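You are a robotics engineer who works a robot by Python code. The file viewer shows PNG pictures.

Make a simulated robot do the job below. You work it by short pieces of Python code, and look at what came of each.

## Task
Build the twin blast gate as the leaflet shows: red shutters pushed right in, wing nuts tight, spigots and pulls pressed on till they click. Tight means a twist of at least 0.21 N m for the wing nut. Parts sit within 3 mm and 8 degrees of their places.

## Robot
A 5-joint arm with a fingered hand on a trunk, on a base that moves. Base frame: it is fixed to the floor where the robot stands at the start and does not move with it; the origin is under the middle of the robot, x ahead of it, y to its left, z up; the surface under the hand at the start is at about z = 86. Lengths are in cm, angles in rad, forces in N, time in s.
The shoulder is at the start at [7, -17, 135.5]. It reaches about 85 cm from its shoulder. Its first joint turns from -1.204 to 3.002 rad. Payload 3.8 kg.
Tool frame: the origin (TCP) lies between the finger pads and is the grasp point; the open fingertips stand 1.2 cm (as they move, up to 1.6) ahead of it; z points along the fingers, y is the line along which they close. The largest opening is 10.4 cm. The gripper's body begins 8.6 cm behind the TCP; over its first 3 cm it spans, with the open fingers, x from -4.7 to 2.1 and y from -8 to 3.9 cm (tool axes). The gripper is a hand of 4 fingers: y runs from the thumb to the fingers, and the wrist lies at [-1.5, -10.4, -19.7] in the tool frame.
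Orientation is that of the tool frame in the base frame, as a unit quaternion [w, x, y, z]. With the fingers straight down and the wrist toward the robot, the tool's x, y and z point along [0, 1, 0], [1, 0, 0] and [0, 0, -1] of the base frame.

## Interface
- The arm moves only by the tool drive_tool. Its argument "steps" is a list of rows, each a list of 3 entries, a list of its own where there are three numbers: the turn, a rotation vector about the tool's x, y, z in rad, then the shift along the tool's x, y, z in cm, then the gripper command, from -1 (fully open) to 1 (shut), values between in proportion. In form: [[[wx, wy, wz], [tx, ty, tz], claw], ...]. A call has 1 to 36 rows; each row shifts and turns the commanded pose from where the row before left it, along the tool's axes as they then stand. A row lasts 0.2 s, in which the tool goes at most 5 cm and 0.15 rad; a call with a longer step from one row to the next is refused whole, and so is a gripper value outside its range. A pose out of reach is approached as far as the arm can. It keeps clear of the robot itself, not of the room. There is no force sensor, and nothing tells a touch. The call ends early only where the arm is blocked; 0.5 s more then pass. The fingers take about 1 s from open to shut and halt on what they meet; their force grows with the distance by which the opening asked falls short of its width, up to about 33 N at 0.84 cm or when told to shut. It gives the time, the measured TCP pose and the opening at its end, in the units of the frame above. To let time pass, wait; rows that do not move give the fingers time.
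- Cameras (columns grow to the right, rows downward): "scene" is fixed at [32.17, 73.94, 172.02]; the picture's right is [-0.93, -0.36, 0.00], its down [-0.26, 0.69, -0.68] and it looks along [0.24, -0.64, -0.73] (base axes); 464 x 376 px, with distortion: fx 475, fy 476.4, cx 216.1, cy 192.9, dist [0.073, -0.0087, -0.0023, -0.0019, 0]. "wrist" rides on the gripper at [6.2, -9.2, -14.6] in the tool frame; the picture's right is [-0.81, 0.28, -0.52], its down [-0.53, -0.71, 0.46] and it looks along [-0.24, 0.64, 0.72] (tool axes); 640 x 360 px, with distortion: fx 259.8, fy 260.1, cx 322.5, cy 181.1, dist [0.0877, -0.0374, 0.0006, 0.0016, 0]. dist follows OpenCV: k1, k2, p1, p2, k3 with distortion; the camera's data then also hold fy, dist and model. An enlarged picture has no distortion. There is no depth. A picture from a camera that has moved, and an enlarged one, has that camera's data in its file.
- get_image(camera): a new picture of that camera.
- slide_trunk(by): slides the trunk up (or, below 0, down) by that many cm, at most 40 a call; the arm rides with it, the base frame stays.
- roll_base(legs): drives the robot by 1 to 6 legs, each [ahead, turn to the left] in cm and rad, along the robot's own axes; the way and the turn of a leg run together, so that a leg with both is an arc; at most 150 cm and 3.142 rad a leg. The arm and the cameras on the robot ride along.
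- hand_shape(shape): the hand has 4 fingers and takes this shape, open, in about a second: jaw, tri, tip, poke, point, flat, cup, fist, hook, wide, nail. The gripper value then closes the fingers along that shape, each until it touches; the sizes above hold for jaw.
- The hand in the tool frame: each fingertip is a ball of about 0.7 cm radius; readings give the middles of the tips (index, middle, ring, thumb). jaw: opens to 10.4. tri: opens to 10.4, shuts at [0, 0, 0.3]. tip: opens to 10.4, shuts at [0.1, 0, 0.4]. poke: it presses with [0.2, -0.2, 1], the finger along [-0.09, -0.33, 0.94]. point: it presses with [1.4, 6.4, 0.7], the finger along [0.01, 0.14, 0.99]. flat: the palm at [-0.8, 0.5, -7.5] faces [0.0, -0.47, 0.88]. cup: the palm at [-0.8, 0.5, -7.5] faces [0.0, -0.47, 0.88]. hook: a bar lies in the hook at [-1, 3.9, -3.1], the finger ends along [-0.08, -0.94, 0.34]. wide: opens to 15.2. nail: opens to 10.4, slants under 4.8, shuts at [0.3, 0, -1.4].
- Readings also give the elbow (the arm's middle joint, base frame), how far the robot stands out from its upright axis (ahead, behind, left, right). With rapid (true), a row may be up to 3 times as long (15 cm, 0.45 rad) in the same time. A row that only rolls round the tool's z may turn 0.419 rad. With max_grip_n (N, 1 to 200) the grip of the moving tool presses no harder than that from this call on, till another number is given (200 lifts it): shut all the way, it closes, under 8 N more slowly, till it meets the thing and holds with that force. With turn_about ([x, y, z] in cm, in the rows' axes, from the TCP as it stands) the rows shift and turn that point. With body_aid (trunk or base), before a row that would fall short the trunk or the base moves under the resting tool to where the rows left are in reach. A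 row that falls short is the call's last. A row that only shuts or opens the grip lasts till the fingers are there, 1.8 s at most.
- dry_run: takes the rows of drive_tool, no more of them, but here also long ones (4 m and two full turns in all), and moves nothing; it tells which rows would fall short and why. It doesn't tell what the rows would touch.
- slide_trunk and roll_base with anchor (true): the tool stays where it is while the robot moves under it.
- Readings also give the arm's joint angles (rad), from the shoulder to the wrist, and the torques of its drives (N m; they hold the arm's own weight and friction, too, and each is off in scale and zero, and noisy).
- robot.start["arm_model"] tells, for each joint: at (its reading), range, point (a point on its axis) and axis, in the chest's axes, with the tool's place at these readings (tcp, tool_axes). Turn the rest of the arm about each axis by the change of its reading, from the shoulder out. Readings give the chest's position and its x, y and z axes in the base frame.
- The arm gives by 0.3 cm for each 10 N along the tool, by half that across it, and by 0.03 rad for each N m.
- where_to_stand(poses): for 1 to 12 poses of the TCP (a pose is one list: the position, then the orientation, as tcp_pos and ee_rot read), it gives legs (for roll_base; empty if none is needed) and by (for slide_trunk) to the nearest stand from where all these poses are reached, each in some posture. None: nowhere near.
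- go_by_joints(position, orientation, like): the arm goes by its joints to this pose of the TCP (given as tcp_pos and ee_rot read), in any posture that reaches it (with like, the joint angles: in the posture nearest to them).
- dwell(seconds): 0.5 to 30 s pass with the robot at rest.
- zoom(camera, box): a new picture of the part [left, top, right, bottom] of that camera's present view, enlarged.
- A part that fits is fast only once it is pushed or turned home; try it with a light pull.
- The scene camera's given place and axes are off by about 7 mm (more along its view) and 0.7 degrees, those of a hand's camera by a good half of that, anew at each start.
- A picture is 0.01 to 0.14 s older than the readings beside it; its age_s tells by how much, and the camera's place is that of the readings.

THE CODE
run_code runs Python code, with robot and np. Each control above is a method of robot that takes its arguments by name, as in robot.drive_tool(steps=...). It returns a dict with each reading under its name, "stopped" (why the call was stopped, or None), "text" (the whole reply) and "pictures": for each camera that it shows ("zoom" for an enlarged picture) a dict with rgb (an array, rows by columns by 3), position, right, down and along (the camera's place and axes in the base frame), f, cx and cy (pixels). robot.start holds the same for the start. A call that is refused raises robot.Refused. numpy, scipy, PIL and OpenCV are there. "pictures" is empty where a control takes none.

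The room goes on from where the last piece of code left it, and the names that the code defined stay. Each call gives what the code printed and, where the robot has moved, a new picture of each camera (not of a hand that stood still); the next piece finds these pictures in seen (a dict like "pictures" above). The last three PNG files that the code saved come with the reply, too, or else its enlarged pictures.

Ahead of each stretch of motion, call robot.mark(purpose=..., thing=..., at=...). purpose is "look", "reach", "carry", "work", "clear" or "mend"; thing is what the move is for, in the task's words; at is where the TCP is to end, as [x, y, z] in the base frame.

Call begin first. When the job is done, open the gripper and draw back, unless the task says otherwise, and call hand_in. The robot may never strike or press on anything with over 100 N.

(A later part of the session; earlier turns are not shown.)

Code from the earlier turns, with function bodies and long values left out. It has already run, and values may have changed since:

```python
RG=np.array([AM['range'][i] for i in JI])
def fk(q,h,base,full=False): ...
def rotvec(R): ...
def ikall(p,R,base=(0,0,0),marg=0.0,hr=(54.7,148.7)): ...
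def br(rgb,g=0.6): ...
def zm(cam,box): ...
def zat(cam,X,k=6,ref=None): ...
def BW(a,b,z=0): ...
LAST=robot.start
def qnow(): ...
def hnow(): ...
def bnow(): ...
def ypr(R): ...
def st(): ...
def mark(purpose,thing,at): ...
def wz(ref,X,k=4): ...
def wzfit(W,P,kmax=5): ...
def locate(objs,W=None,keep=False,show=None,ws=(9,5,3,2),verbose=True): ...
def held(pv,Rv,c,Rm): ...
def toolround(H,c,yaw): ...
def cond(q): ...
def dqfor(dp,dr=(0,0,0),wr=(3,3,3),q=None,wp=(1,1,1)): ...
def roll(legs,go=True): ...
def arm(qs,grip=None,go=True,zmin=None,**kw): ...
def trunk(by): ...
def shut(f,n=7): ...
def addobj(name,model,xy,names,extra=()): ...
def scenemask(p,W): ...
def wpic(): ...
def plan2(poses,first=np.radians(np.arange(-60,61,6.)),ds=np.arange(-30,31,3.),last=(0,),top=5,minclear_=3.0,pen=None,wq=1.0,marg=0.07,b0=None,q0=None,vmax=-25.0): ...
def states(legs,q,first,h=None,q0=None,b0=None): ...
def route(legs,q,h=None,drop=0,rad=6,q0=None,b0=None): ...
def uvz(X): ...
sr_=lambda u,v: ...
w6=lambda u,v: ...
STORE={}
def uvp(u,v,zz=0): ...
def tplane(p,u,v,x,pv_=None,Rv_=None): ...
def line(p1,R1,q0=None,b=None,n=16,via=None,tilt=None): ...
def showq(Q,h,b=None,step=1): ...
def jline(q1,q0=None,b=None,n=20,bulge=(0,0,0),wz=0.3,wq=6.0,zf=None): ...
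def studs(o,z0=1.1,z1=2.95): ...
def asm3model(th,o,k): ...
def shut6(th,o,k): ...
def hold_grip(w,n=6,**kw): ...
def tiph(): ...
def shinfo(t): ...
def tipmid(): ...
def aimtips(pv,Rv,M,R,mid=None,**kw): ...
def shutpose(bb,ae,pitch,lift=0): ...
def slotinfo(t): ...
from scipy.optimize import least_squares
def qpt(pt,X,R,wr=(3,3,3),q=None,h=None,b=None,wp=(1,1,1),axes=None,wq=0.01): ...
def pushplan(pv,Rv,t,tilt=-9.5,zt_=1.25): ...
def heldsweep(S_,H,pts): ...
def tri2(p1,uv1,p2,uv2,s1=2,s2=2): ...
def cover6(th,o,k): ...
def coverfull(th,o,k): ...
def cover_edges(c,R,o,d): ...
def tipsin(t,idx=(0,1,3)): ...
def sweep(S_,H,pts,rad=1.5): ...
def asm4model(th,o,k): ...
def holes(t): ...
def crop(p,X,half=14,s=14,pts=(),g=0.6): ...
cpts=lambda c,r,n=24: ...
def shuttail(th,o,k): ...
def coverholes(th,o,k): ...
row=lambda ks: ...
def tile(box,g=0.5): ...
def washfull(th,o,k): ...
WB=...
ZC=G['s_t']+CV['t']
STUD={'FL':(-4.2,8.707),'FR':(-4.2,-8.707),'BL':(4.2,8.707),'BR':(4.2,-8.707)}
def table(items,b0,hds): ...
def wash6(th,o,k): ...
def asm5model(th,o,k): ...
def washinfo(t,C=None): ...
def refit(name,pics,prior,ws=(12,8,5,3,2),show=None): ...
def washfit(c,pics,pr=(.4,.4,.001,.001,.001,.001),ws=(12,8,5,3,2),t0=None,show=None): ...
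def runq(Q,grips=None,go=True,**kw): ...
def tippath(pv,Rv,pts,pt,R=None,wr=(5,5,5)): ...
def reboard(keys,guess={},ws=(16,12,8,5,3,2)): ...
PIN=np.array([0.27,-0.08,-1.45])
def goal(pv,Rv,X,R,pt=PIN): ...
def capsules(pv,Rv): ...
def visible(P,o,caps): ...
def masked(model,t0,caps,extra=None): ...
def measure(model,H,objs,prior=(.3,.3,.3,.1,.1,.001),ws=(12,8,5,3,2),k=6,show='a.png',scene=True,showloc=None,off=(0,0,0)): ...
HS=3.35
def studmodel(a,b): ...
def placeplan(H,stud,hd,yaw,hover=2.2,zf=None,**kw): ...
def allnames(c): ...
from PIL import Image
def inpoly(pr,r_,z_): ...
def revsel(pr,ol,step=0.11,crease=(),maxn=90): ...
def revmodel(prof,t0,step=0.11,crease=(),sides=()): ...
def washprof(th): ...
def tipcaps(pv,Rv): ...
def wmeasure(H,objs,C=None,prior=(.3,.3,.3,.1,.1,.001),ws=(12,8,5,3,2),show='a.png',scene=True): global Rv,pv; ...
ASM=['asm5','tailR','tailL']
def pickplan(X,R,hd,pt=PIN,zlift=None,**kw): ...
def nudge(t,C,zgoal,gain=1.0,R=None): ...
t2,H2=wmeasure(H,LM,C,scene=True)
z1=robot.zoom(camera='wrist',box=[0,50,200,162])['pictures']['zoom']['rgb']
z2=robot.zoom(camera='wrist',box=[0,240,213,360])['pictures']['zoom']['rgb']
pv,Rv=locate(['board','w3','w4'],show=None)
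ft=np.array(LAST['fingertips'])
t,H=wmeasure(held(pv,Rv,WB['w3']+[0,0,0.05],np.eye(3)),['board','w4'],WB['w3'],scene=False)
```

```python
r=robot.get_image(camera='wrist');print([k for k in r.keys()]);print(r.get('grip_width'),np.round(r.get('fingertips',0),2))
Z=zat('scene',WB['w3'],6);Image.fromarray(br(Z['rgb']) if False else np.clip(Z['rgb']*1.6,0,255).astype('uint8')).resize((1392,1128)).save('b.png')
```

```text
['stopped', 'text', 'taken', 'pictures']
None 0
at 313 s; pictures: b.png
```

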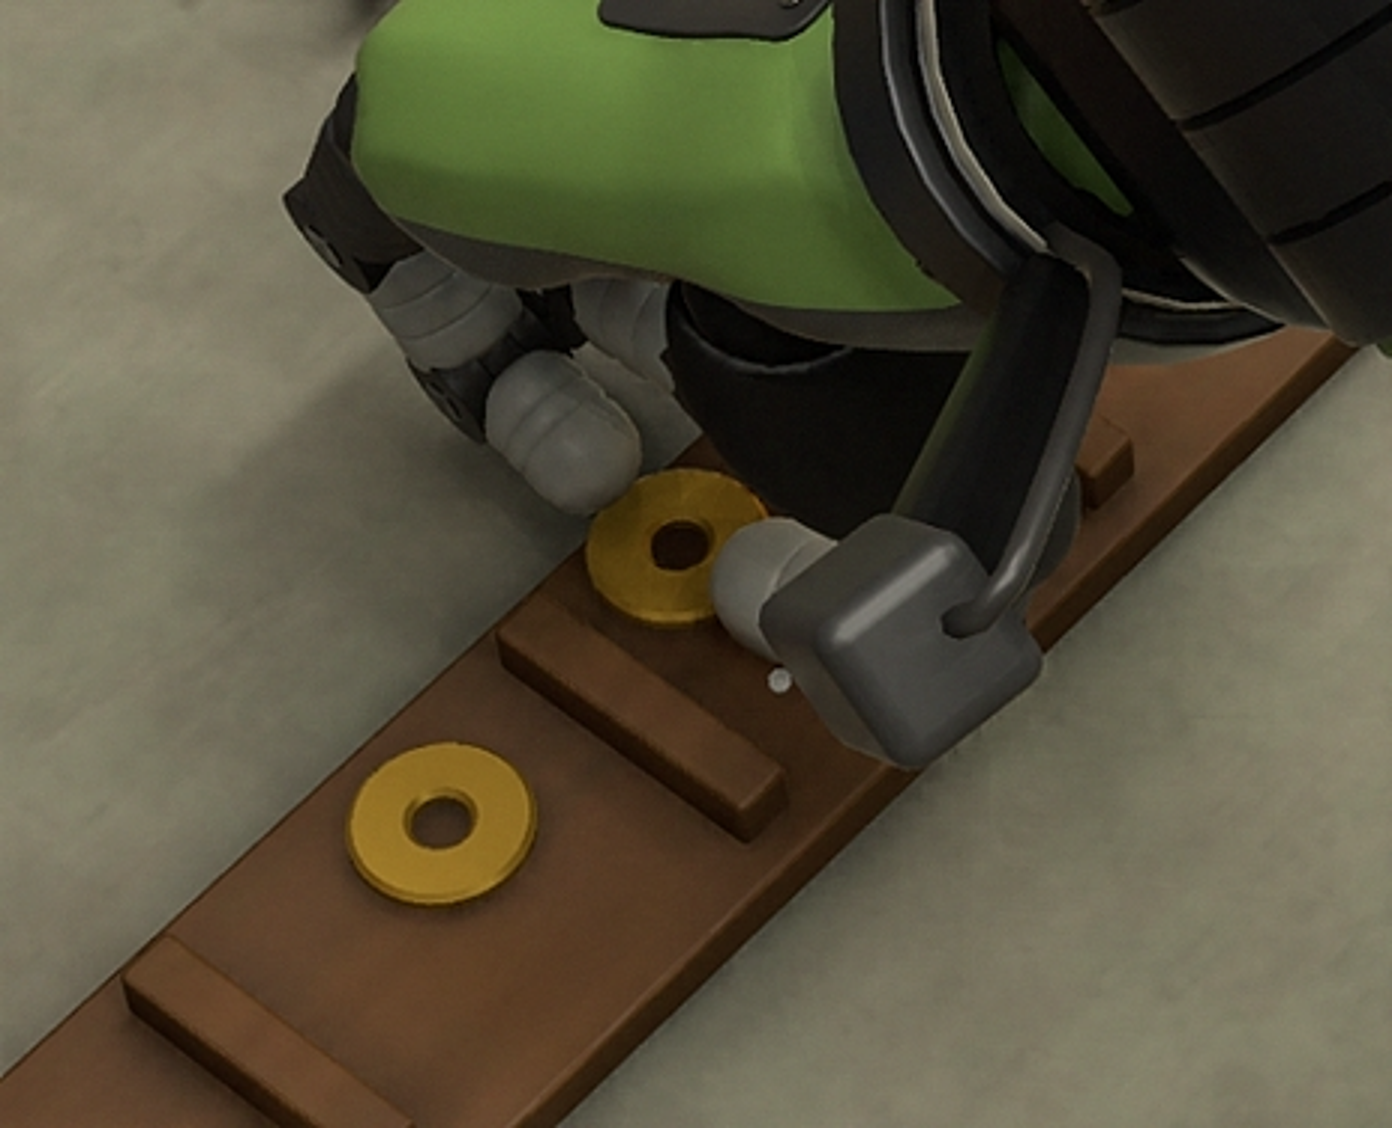

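```python
mark('carry','washer',BW(*STUD['BL'],ZC-0.3))
trunk(0.8);st()
t,H=wmeasure(H,['board','w4'],WB['w3'],scene=False);print(np.array(LAST['fingertips']).round(2),H[0])
```

```text
t 313.4 tcp [63.13 23.34 86.87] ypr [-17.406  -0.413  -0.019] w 1.83 q [ 0.077  0.654  1.286 -1.347  1.525] h 139.61 base [-1.22   1.12  72.518] moderr [-0.038  0.056  0.062] [-0.001  0.     0.002] tq [ 7.53 10.66  3.69  0.17  0.23]
fit [63.336 23.566 87.607 -0.006 -0.011  0.001] n 47 med 0.11 inl 0.98
tilt [-0.1 -0.7] tips rel [[-0.07, 1.84, 0.59], [-0.05, -1.35, 0.82]] ('off', array([0.105, 0.072, 0.985]))
[[ 0.36  1.77 -1.39]
 [-0.91 -0.31 -5.74]
 [-2.57 -0.52 -6.41]
 [ 0.34 -1.42 -1.6 ]] [ 0.284 -0.064 -0.787]
at 313 s; pictures: scene, wrist, a.png
```

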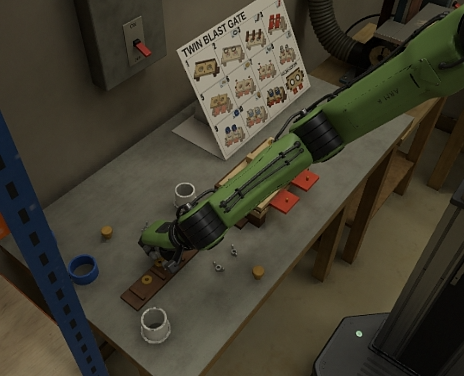

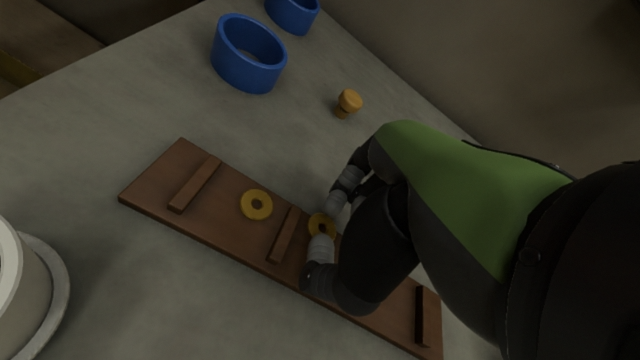

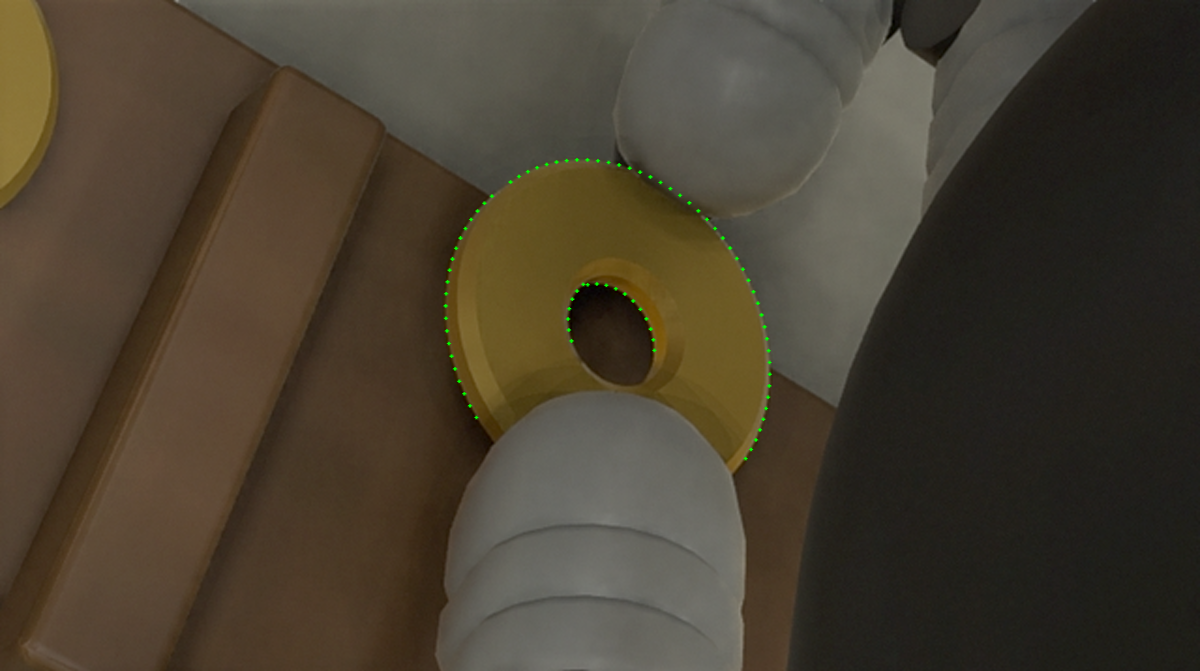

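```python
H=(np.array([0.26,-0.02,-0.72]),H[1])
for s_,hd_,yw in [('FR',37,-17.5),('FR',40,-17.5),('FR',43,-17.5),('BL',46,-17.5),('BL',48,-17.5),('BL',46,0),('BL',50,-30)]:
    try: print(s_,hd_,yw,end=' ');Q,h,legs,p=placeplan(H,s_,hd_,yw)
    except Exception as e: print(repr(e))
```

```text
FR 37 -17.5 q [-0.75  0.95  2.34 -1.41  1.69] h 139.7 lift 0.1 [1.  7.3] (np.float64(14.498884541457365), 'upright') {'table': 1.7, 'wall': 35.7, 'leaflet': 20.7, 'pull2': 5.1, 'asm': 1.4}
FR 40 -17.5 q [-0.87  1.08  2.35 -1.39  1.9 ] h 139.7 lift 0.0 [ 0.9 11.2] (np.float64(14.623933362920774), 'upright') {'table': 1.6, 'wall': 35.6, 'leaflet': 20.8, 'pull2': 6.4, 'asm': 1.4}
FR 43 -17.5 IndexError('list index out of range')
BL 46 -17.5 q [-0.17  0.62  1.92 -1.51  1.29] h 142.2 lift 2.6 [1.5 5.1] (np.float64(11.820346229932639), 'leaflet') {'table': 4.3, 'wall': 34.9, 'leaflet': 13.4, 'asm': 1.4}
BL 48 -17.5 q [-0.22  0.64  1.88 -1.45  1.36] h 144.2 lift 4.6 [1.4 4.9] (np.float64(11.820072169788219), 'leaflet') {'table': 6.2, 'wall': 34.9, 'leaflet': 13.4, 'asm': 1.4}
BL 46 0 IndexError('list index out of range')
BL 50 -30 q [-0.19  0.65  1.89 -1.63  1.55] h 142.9 lift 3.3 [1.4 4.9] (np.float64(11.471194344510609), 'leaflet') {'table': 5.0, 'wall': 34.9, 'leaflet': 13.4, 'asm': 1.4}
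at 313 s; pictures: none, as the robot has not moved
```

```python
Q,h,legs,p=placeplan(H,'FR',36,-17.5,hover=2.6,zf=lambda s:1-(1-s)**3)
showq(Q,hnow(),bnow(),3)
mark('carry','washer',p-[0,0,3.8])
arm(Q);roll(legs);st()
C=BW(*STUD['FR'],HS);LM=ASM+['sBL','spigB','board']
pv,Rv=locate(LM,show='b.png')
t,H=wmeasure(H,LM,C,scene=False);print(H[0])
```

```text
q [-0.71  0.91  2.34 -1.42  1.62] h 140.0 lift 0.4 [1.1 6.6] (np.float64(14.422728228703441), 'upright') {'table': 2.4, 'wall': 35.7, 'leaflet': 20.9, 'pull2': 6.6, 'asm': 1.8}
[42.8 20.4] z 1.5 [-16.  -1.  -0.] [ 0.03  0.66  1.36 -1.37  1.53] 14.4 upright
[40.9 17.8] z 3.3 [-10.  -3.  -0.] [-0.11  0.7   1.59 -1.42  1.53] 17.5 upright
[38.9 15.2] z 4.9 [-3. -4. -0.] [-0.25  0.74  1.78 -1.44  1.55] 21.3 upright
[36.8 12.6] z 6.3 [ 3. -4. -0.] [-0.37  0.78  1.95 -1.44  1.56] 25.3 upright
[34.7  9.9] z 7.5 [ 8. -3. -0.] [-0.49  0.82  2.08 -1.44  1.58] 28.1 upright
[32.6  7.3] z 8.5 [13. -2. -0.] [-0.59  0.86  2.2  -1.43  1.6 ] 28.4 leaflet
[30.5  4.6] z 9.5 [18. -0.  0.] [-0.68  0.9   2.31 -1.43  1.62] 28.6 leaflet
t 318.0 tcp [ 42.48 -13.04  95.62] ypr [-17.566   0.185   0.135] w 1.64 q [-0.716  0.916  2.349 -1.429  1.63 ] h 139.58 base [-1.18   1.15  35.989] moderr [-0.036  0.034 -0.227] [-0.001  0.     0.   ] tq [ 0.61  7.04  3.71 -0.07  0.2 ]
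vis [ 42.55  -13.195  95.734] [-17.489   0.232   0.359] adj [ 3.365 -0.403  2.56  -0.055 -0.139 -0.005] n [('asm5', 274), ('tailR', 72), ('tailL', 79), ('sBL', 24), ('spigB', 34), ('board', 20)] med 0.26 inl 0.93
fit [ 42.738 -13.033  96.261  -0.137   0.163   0.004] n 50 med 0.11 inl 0.92
tilt [-10.4   6.4] tips rel [[0.11, 1.34, 0.92], [0.06, -1.65, 0.91]] ('off', array([ 0.218, -0.139,  2.063]))
[ 0.214  0.125 -0.524]
at 318 s; pictures: scene, wrist, b.png, a.png
```

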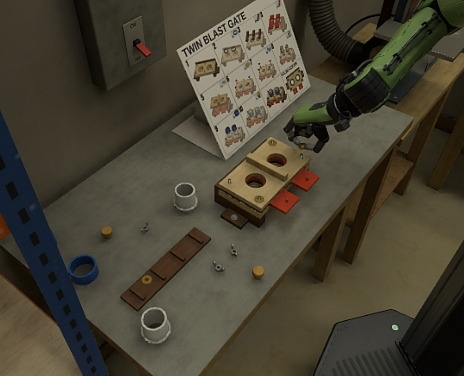

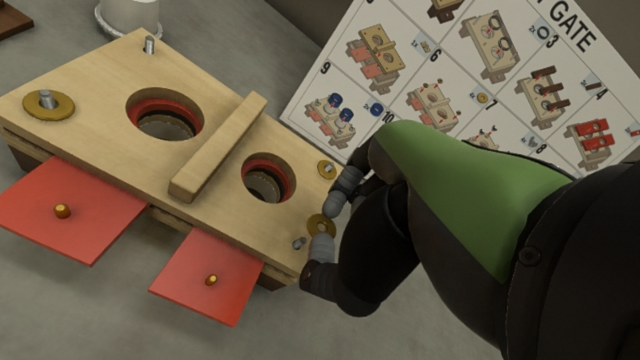

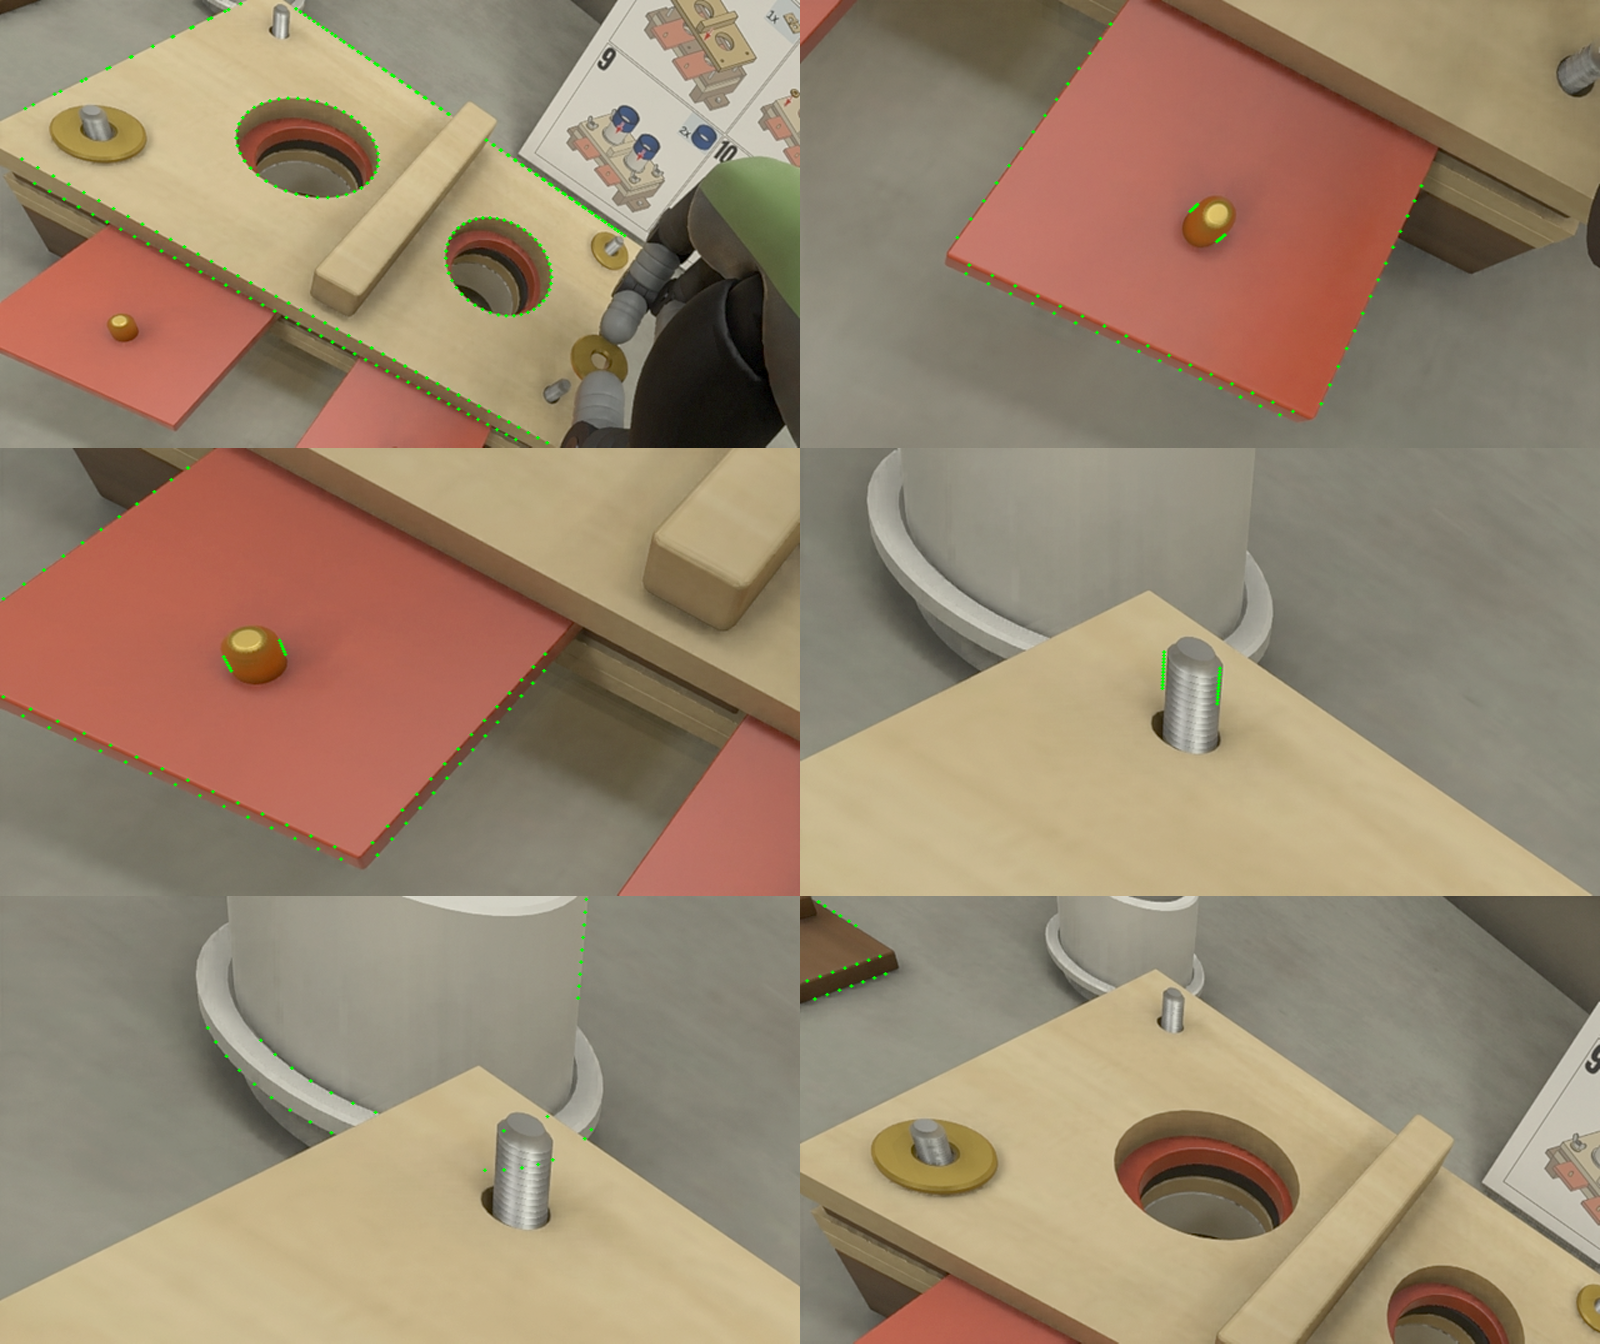

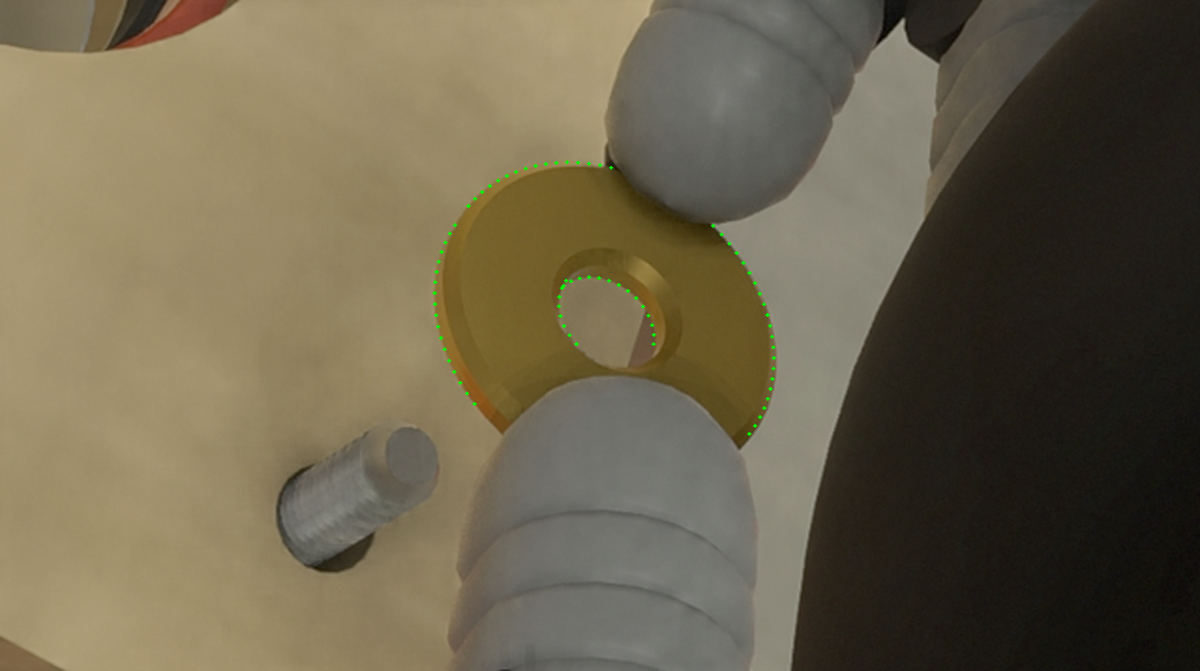

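```python
LM=ASM+['sBL']
t,H=wmeasure(H,LM,C,scene=True);print(H[0])
p,R=toolround(H,C+[0,0,0.4],-17.5);print(ypr(R))
q_,ep,er=dqfor(np.r_[(p-pv)[:2],0],rotvec(R@Rv.T),wr=(30,30,30),wp=(1,1,0.003));print(q_,ep,er,cond(q_),RG.T)
```

```text
fit [ 42.653 -12.965  96.396  -0.135   0.189   0.002] n 137 med 0.28 inl 0.96
tilt [-10.7   7.9] tips rel [[0.14, 1.41, 0.84], [0.08, -1.59, 0.75]] ('off', array([ 0.116, -0.1  ,  2.197]))
[ 0.256  0.052 -0.645]
[-18.252  -7.753  11.009]
[-81.539  -3.834  16.614  23.035 -20.458] [ 25.182  -4.272 -52.012] [-98.486 -15.715  10.099] (np.float64(0.4528935257654549), np.float64(7.579644123333847)) [[-1.152 -0.401  0.035 -2.007 -3.002]
 [ 2.967  2.566  2.513  2.007  3.002]]
at 318 s; pictures: a.png
```

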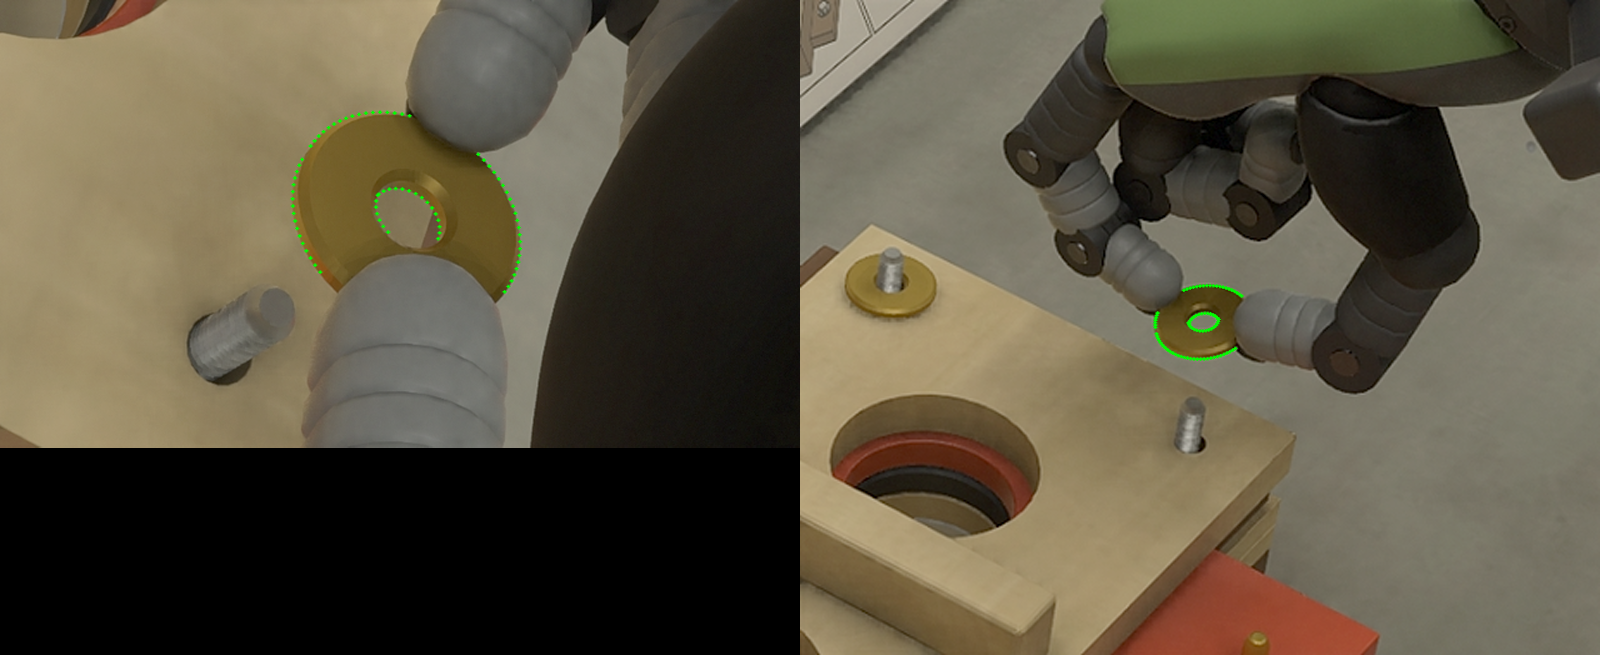

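```python
def qlevel(pv,Rv,H,X,wt=10.,wq=0.3,wz=0.003,zax=(0,0,1.),verbose=True):
    """joints that bring held point to X (z free) with the held z upright; yaw free"""
    q0,h,b=qnow(),hnow(),bnow();p0,R0=fk(q0,h,b);dR=Rv@R0.T
    def state(q):
        p,R=fk(q,h,b);R=dR@R;return pv+(p-p0)+R@H[0],(R@H[1])[:,2],R
    def res(q):
        x,z,R=state(q);return np.r_[(x-X)*[1,1,wz],wt*(z-zax)[:2],wq*(q-q0)]
    q=least_squares(res,q0,bounds=(RG[:,0]+0.03,RG[:,1]-0.03)).x;x,z,R=state(q)
    if verbose: print('dq',(q-q0).round(3),'err',(x-X).round(3),'tilt',np.degrees(z[:2]).round(1),'ypr',ypr(R).round(1))
    return q,X[2]-x[2]
for wq in (0.1,0.3,1): q_,dz=qlevel(pv,Rv,H,C+[0,0,0.4],wq=wq)
```

```text
dq [-0.065  0.162  0.134 -0.133  0.44 ] err [ 0.277 -0.1    6.337] tilt [ 5.6 -1.5] ypr [-31.2  -2.2   9.4]
dq [-0.06   0.155  0.134 -0.138  0.435] err [ 0.276 -0.098  6.335] tilt [ 5.6 -1.5] ypr [-31.4  -2.2   9.3]
dq [-0.032  0.116  0.134 -0.17   0.401] err [ 0.268 -0.071  6.332] tilt [ 5.7 -1.3] ypr [-32.6  -2.3   9. ]
at 318 s; pictures: none, as the robot has not moved
```

```python
def options(H,c,hds,yaws,top=8,marg=0.08):
    res=[]
    for hd in hds:
        b=bnow().copy();b[2]=np.radians(hd)
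        for yw in yaws:
            p,R=toolround(H,c,yw)
            for q,h in ikall(p,R,b,marg=marg,hr=(100,147)):
                res.append((np.linalg.norm(q-qnow())+1.5*abs(b[2]-bnow()[2])+0.02*abs(h-hnow())+0.3*cond(q)[0],hd,yw,q,h))
    res.sort(key=lambda x:x[0])
    for r_ in res[:top]: print('%.2f hd %.0f yaw %.0f'%r_[:3],r_[3].round(2),'h %.1f'%r_[4],np.round(cond(r_[3]),1))
    return res
res=options(H,C+[0,0,2.0],range(16,50,2),range(-50,30,6))
res=options(H,C+[0,0,2.0],[np.degrees(bnow()[2])],range(-70,70,6))
```

```text
1.60 hd 20 yaw -8 [-0.52  0.66  2.37 -1.13  1.1 ] h 136.1 [1.4 7.2]
1.71 hd 26 yaw 22 [-0.82  1.13  2.14 -0.47  1.31] h 139.8 [1.3 5.6]
1.71 hd 24 yaw 16 [-0.79  1.16  2.25 -0.63  1.38] h 137.3 [1.6 7.7]
1.74 hd 22 yaw 10 [-0.77  1.27  2.38 -0.81  1.54] h 133.5 [ 1.8 11.5]
1.74 hd 24 yaw 22 [-0.82  1.24  2.21 -0.51  1.38] h 137.4 [1.2 5.9]
1.74 hd 22 yaw 16 [-0.79  1.3   2.32 -0.67  1.5 ] h 134.5 [1.4 8.1]
1.74 hd 26 yaw 16 [-0.78  1.03  2.16 -0.57  1.28] h 140.4 [1.7 7.2]
1.76 hd 26 yaw 28 [-0.85  1.22  2.12 -0.36  1.31] h 139.5 [1.  4.7]
2.00 hd 36 yaw 44 [-0.92  1.11  1.81  0.04  1.12] h 146.0 [0.7 3.2]
2.05 hd 36 yaw 50 [-0.95  1.19  1.8   0.11  1.11] h 145.0 [0.6 3. ]
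2.11 hd 36 yaw 56 [-0.98  1.26  1.78  0.19  1.1 ] h 144.1 [0.6 3. ]
2.18 hd 36 yaw 62 [-1.    1.34  1.77  0.27  1.09] h 143.3 [0.6 2.9]
2.26 hd 36 yaw 68 [-1.02  1.41  1.75  0.35  1.07] h 142.5 [0.5 2.9]
at 318 s; pictures: none, as the robot has not moved
```

```python
def qlevel(pv,Rv,H,X,wt=10.,wq=0.3,wz=0.003,zax=(0,0,1.),verbose=True,marg=0.06,wp=10.):
    """joints that bring held point to X (z free) with the held z upright; yaw free"""
    q0,h,b=qnow(),hnow(),bnow();p0,R0=fk(q0,h,b);dR=Rv@R0.T
    def state(q):
        p,R=fk(q,h,b);R=dR@R;return pv+(p-p0)+R@H[0],(R@H[1])[:,2],R
    def res(q):
        x,z,R=state(q);return np.r_[(x-X)*[wp,wp,wz],wt*(z-zax)[:2],wq*(q-q0)]
    lo=np.minimum(RG[:,0]+marg,q0-1e-4);hi=np.maximum(RG[:,1]-marg,q0+1e-4)
    q=least_squares(res,q0,bounds=(lo,hi)).x;x,z,R=state(q)
    if verbose: print('dq',(q-q0).round(3),'err',(x-X).round(3),'tilt',np.degrees(z[:2]).round(1),'ypr',ypr(R).round(1))
    return q,X[2]-x[2]
for wt,wq,wz in [(3,1,0.003),(3,1,0.1),(5,1,0.1),(10,1,0.1),(10,1,0.3),(10,0.3,0.1),(20,0.3,0.1)]: q_,dz=qlevel(pv,Rv,H,C+[0,0,0.4],wt=wt,wq=wq,wz=wz)
```

```text
dq [-0.015  0.061  0.094 -0.128  0.273] err [0.    0.    4.788] tilt [8. 1.] ypr [-28.8  -1.2   6.3]
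dq [-0.023  0.001 -0.013  0.034  0.185] err [0.    0.    1.308] tilt [10.3  0.2] ypr [-25.3   1.5   6.4]
dq [-0.031  0.051  0.057 -0.06   0.292] err [0.001 0.    3.546] tilt [ 8.5 -0.9] ypr [-29.    0.1   7.6]
dq [-0.044  0.098  0.104 -0.112  0.369] err [ 0.003 -0.001  5.112] tilt [ 7.  -1.5] ypr [-30.9  -1.    8.7]
dq [-0.051  0.048  0.012  0.034  0.273] err [ 0.003 -0.     2.114] tilt [ 9.4 -1.5] ypr [-26.7   1.3   8.1]
dq [-0.063  0.124  0.104 -0.088  0.391] err [ 0.003 -0.001  5.118] tilt [ 7.  -1.7] ypr [-30.   -0.9   9. ]
dq [-0.067  0.13   0.104 -0.084  0.396] err [ 0.013 -0.004  5.128] tilt [ 7.  -1.6] ypr [-29.8  -0.9   9. ]
at 318 s; pictures: none, as the robot has not moved
```

```python
q_,dz=qlevel(pv,Rv,H,C+[0,0,0.45],wt=4,wq=1,wz=0.1)
arm(q_,nmin=3);trunk(dz);st()
t,H=wmeasure(H,LM,C,scene=False,show='b.png');print(H[0])
t2,H2=wmeasure(H,LM,C,scene=True);print(H2[0])
```

```text
dq [-0.029  0.026  0.019 -0.006  0.24 ] err [0.    0.    2.273] tilt [ 9.5 -0.5] ypr [-27.1   0.9   7.1]
t 320.1 tcp [ 42.31 -12.85  93.97] ypr [-26.888   1.05    6.834] w 1.64 q [-0.745  0.939  2.367 -1.433  1.864] h 137.32 base [-1.27   1.12  36.038] moderr [ 0.013 -0.024 -0.044] [-0.     0.001 -0.   ] tq [0.05 7.27 3.64 0.07 0.2 ]
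Traceback (most recent call last):
  File "code254", line 3, in <module>
    t,H=wmeasure(H,LM,C,scene=False,show='b.png');print(H[0])
        ~~~~~~~~^^^^^^^^^^^^^^^^^^^^^^^^^^^^^^^^^
  File "code226", line 4, in wmeasure
    pv,Rv=locate(objs,verbose=False);W=locate.W;t=th6(pv+Rv@H[0],Rv@H[1]);pics=[wz(W,t[:3],6)]+([zat('scene',t[:3],6)] if scene else [])
          ~~~~~~^^^^^^^^^^^^^^^^^^^^
TypeError: 'float' object is not callable
at 320 s; pictures: scene, wrist
```

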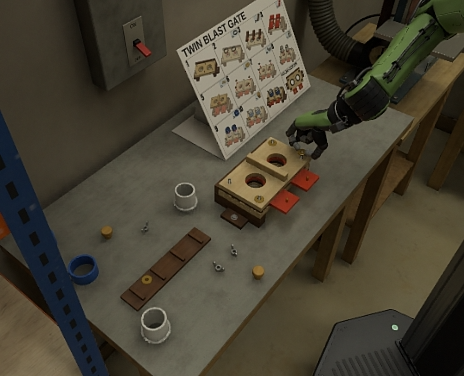

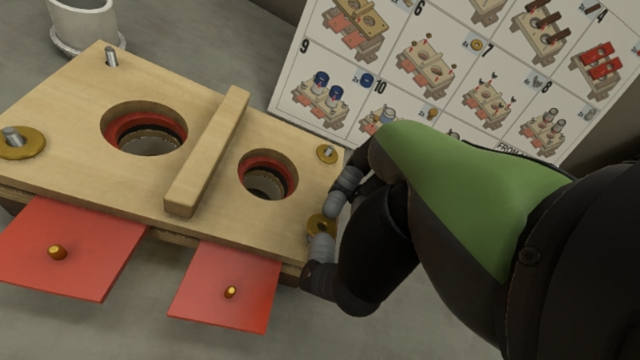

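```python
import gc,types,dis,linecache
print([o for o in gc.get_objects() if isinstance(o,types.FunctionType) and o.__name__=='wz'])
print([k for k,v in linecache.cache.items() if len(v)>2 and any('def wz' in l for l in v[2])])
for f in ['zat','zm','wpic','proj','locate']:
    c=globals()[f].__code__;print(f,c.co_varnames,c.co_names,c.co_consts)
print({k:(np.shape(v) if hasattr(v,'__len__') and not isinstance(v,(str,dict)) else v) for k,v in STORE['nut1h'].items()})
print({k:(np.shape(v) if hasattr(v,'__len__') and not isinstance(v,(str,dict)) else v) for k,v in locate.W.items()})
dis.dis(zat);dis.dis(zm)
```

```text
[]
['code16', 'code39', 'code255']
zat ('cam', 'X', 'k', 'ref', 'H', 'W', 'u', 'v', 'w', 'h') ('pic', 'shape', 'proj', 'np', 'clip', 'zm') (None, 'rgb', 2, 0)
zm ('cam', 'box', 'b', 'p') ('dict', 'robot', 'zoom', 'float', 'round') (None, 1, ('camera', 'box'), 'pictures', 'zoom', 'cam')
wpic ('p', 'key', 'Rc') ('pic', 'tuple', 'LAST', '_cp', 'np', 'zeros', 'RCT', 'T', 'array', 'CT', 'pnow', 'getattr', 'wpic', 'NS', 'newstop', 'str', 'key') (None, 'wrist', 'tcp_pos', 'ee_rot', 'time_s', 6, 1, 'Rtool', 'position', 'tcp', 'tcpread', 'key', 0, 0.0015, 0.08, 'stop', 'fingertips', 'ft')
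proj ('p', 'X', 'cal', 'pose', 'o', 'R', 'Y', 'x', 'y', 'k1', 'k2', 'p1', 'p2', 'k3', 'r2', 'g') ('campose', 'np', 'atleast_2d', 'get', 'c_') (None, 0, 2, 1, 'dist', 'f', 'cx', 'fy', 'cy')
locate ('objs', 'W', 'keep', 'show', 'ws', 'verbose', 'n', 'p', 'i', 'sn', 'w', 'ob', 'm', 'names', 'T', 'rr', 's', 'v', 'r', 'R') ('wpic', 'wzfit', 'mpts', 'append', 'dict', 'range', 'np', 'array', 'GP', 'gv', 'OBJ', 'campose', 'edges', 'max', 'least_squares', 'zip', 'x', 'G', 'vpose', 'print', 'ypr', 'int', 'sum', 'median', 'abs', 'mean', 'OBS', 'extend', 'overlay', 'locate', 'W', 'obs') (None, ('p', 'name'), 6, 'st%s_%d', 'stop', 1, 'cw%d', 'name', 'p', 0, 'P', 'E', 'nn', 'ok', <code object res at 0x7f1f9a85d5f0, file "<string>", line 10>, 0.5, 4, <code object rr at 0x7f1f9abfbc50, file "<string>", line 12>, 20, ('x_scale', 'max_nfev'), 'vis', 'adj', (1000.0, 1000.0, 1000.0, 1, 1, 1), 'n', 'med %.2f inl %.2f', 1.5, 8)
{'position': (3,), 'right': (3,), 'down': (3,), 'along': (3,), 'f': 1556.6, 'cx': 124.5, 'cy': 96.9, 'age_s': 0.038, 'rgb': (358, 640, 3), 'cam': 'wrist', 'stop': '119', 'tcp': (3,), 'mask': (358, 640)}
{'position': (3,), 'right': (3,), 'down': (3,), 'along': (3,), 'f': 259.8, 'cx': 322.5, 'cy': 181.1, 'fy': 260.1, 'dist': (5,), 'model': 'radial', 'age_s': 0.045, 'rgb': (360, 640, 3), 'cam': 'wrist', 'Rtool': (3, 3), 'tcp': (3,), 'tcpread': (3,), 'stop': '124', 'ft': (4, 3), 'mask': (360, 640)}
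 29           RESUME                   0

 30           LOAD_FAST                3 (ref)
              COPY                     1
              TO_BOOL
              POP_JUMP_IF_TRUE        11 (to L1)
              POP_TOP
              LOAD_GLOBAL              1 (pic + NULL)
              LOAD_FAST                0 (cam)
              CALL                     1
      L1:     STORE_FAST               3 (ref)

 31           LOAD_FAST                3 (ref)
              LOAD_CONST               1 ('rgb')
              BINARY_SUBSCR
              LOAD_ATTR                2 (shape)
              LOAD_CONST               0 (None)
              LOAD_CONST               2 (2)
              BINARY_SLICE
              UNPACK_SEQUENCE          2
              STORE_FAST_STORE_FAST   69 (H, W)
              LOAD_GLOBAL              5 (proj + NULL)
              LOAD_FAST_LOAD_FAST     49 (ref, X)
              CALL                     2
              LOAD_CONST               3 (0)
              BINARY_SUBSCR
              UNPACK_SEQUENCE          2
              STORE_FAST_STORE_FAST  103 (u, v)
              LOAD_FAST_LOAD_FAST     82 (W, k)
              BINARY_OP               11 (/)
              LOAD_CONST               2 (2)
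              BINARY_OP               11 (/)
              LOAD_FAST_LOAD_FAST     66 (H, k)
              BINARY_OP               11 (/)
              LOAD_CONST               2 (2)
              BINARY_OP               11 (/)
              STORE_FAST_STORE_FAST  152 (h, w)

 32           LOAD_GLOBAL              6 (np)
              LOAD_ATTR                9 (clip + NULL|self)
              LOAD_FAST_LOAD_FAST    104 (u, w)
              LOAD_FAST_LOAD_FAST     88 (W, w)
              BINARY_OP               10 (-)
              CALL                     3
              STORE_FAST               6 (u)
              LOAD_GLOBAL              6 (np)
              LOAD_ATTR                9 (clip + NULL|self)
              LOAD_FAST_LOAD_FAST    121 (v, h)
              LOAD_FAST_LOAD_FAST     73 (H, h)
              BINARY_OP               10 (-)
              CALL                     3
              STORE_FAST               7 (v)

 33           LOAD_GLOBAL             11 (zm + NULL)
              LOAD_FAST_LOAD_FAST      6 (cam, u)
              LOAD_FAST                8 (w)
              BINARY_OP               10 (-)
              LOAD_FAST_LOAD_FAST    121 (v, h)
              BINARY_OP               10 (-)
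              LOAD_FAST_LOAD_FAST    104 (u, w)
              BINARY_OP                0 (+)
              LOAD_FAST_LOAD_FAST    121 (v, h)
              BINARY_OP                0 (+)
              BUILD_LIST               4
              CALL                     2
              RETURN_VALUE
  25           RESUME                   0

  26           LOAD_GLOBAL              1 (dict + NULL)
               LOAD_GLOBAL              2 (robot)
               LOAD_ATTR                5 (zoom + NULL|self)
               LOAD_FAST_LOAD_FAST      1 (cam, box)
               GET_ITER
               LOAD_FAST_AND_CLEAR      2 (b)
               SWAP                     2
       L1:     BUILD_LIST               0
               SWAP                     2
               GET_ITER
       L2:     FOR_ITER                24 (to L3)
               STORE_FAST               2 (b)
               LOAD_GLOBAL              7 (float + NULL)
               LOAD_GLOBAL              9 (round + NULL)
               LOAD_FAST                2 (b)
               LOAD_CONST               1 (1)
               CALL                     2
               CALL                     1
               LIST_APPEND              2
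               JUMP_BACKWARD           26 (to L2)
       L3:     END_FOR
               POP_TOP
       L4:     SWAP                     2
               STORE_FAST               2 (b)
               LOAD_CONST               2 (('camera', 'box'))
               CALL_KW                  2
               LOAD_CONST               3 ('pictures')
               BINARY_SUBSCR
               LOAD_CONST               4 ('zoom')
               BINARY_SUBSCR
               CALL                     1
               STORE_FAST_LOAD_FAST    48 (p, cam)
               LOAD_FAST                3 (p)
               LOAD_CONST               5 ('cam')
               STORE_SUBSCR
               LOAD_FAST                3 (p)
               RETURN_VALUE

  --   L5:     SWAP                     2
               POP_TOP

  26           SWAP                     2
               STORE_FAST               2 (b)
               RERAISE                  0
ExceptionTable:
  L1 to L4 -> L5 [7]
at 320 s; pictures: none, as the robot has not moved
```

```python
import ast
def cachedsrc(name):
    out=[]
    for k,v in linecache.cache.items():
        if k.startswith('code') and len(v)>2:
            s=''.join(v[2])
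            if 'def '+name+'(' in s:
                try:
                    for n_ in ast.parse(s).body:
                        if isinstance(n_,ast.FunctionDef) and n_.name==name: out.append((int(k[4:]),ast.get_source_segment(s,n_)))
                except Exception as e: pass
    return sorted(out)
for k_,s_ in cachedsrc('wz'): print(k_);print(s_)
for nm in ['wzfit','wpic','locate','fit','edges','campose','_arm','qpath','upd','cond','runq','tippath','joint']:
    o_=cachedsrc(nm)
    print('#',nm,[x[0] for x in o_]);print(o_[-1][1] if o_ else None)
```

```text
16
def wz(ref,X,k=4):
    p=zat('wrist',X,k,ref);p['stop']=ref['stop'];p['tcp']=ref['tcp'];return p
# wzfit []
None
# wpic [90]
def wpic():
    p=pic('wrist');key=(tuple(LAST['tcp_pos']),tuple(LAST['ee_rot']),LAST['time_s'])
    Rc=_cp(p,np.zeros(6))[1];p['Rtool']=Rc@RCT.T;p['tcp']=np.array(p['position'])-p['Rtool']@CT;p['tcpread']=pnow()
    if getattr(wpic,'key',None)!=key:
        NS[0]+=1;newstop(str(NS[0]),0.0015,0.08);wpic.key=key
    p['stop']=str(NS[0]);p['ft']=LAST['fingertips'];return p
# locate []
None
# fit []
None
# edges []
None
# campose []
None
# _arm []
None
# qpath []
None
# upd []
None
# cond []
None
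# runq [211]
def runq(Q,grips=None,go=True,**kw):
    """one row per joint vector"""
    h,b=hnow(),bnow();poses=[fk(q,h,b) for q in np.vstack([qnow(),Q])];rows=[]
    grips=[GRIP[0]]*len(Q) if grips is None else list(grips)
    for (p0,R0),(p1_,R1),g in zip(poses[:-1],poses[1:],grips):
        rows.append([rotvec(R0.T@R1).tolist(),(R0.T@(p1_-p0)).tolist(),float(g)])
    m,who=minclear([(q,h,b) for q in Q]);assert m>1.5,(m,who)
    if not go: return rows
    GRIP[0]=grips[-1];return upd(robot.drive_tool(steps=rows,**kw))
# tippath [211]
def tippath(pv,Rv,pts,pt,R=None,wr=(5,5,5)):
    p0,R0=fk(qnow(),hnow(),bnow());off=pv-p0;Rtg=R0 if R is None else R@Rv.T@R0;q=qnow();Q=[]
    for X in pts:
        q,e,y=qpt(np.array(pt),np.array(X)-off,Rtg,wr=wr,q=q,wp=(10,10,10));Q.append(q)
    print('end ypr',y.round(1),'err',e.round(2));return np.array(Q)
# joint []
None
at 320 s; pictures: none, as the robot has not moved
```

```python
def allconsts(c):
    s=set(x for x in c.co_consts if isinstance(x,str))
    for k in c.co_consts:
        if hasattr(k,'co_consts'): s|=allconsts(k)
    return s
FN={n:v for n,v in globals().items() if isinstance(v,types.FunctionType)}
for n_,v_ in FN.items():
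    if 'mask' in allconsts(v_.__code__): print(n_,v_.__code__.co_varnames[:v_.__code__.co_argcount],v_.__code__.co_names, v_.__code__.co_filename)
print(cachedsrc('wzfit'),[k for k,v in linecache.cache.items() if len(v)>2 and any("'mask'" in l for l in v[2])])
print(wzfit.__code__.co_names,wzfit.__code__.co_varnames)
```

```text
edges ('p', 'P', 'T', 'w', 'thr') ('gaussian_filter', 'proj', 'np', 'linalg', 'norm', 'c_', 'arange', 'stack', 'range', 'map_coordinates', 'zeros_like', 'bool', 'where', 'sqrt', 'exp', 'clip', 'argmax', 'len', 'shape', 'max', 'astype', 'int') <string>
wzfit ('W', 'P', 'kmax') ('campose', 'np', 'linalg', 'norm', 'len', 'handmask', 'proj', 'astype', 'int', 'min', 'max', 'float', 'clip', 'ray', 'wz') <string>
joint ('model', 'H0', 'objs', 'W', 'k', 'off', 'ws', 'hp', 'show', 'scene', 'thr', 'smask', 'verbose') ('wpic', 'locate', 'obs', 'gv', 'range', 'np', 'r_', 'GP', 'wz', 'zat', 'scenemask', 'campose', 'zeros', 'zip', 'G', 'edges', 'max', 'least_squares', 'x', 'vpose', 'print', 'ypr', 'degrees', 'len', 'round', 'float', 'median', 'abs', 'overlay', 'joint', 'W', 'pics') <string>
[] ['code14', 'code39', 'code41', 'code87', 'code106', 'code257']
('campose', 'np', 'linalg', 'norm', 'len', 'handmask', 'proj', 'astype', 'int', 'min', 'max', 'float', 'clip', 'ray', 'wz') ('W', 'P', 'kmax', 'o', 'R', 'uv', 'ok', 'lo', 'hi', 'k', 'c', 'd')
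at 320 s; pictures: none, as the robot has not moved
```

```python
L_=linecache.cache['code39'][2];i_=[i for i,l in enumerate(L_) if l.startswith('def wz(')][0];j_=[i for i,l in enumerate(L_) if l.startswith('def wzfit(')][0]
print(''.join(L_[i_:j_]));exec(''.join(L_[i_:j_]),globals())
FN={n:v for n,v in globals().items() if isinstance(v,types.FunctionType)}
KEEP=dict(globals())
def heal():
    for n_,v_ in FN.items():
        if not callable(globals().get(n_)): print('healed',n_);globals()[n_]=v_
t,H=wmeasure(H,LM,C,scene=False,show='b.png');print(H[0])
t2,H2=wmeasure(H,LM,C,scene=True);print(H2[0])
```

```text
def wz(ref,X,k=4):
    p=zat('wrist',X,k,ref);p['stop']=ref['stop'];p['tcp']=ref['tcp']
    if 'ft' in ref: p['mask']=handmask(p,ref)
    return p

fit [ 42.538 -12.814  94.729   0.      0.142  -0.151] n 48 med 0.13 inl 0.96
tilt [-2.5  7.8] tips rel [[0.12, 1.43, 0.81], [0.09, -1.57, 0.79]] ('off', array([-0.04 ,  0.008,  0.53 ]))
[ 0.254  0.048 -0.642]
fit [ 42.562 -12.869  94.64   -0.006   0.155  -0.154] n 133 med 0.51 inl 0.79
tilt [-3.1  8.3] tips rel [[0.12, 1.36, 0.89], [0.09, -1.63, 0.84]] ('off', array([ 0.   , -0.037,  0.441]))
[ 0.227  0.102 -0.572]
at 320 s; pictures: b.png, a.png
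```

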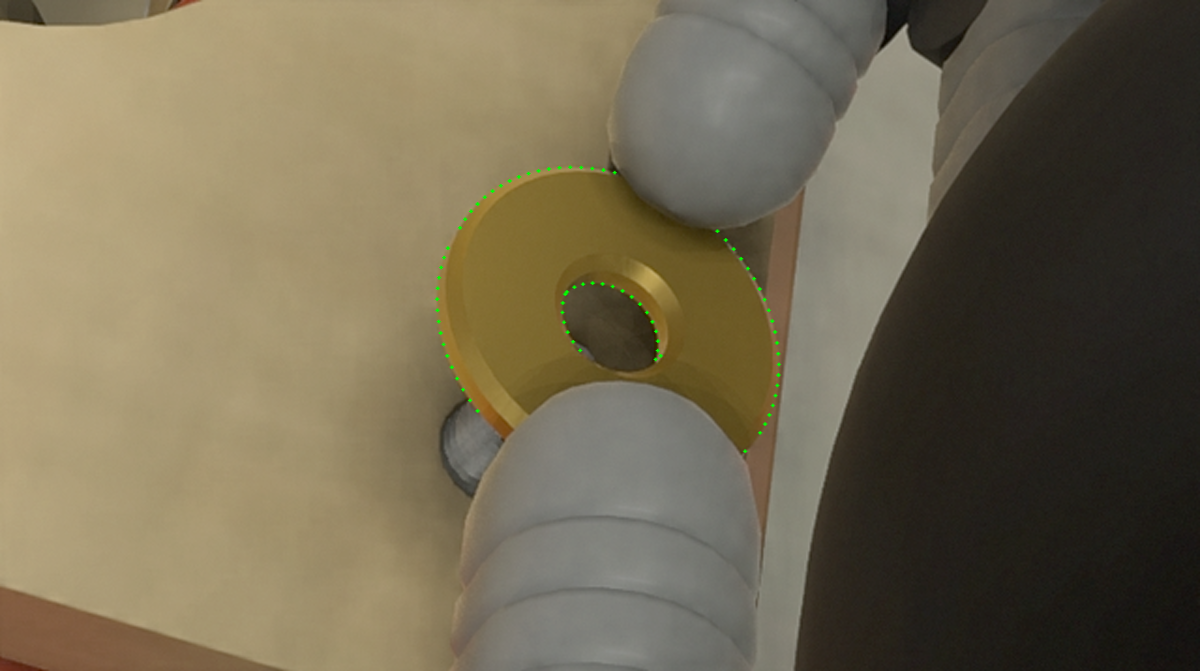

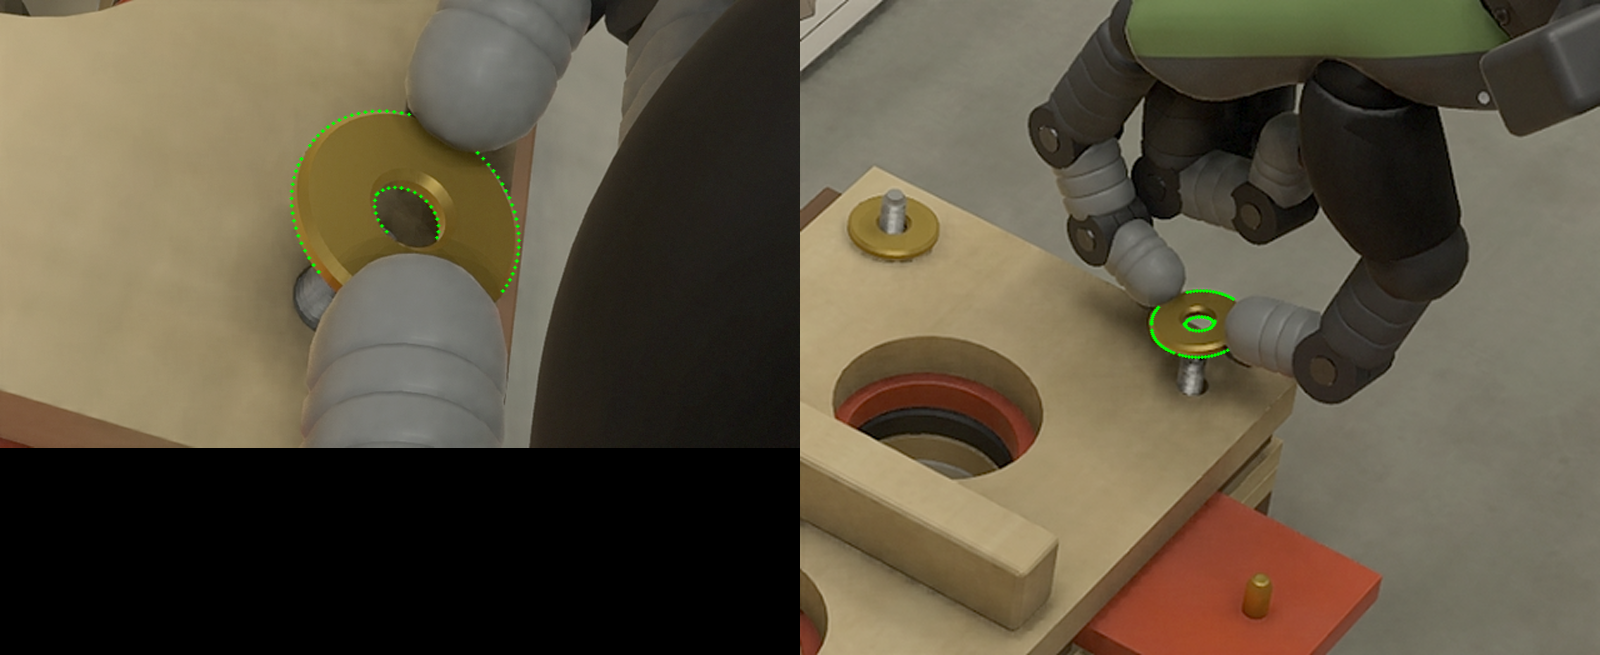

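```python
trunk(-0.72);st()
t,H=wmeasure(H,LM,C,scene=True);print(H[0])
```

```text
t 320.9 tcp [ 42.41 -13.1   93.22] ypr [-26.888   1.05    6.834] w 1.62 q [-0.747  0.942  2.367 -1.433  1.868] h 136.47 base [-1.23   1.1   36.043] moderr [ 0.067 -0.196  0.046] [0.001 0.002 0.001] tq [0.39 6.88 3.65 0.06 0.19]
fit [ 42.631 -12.875  93.805  -0.045   0.065  -0.151] n 146 med 0.24 inl 0.89
tilt [-3.6  2.8] tips rel [[0.12, 1.45, 1.02], [0.16, -1.48, 0.99]] ('off', array([ 0.067, -0.022, -0.393]))
[ 0.255  0.092 -0.467]
at 321 s; pictures: scene, wrist, a.png
```

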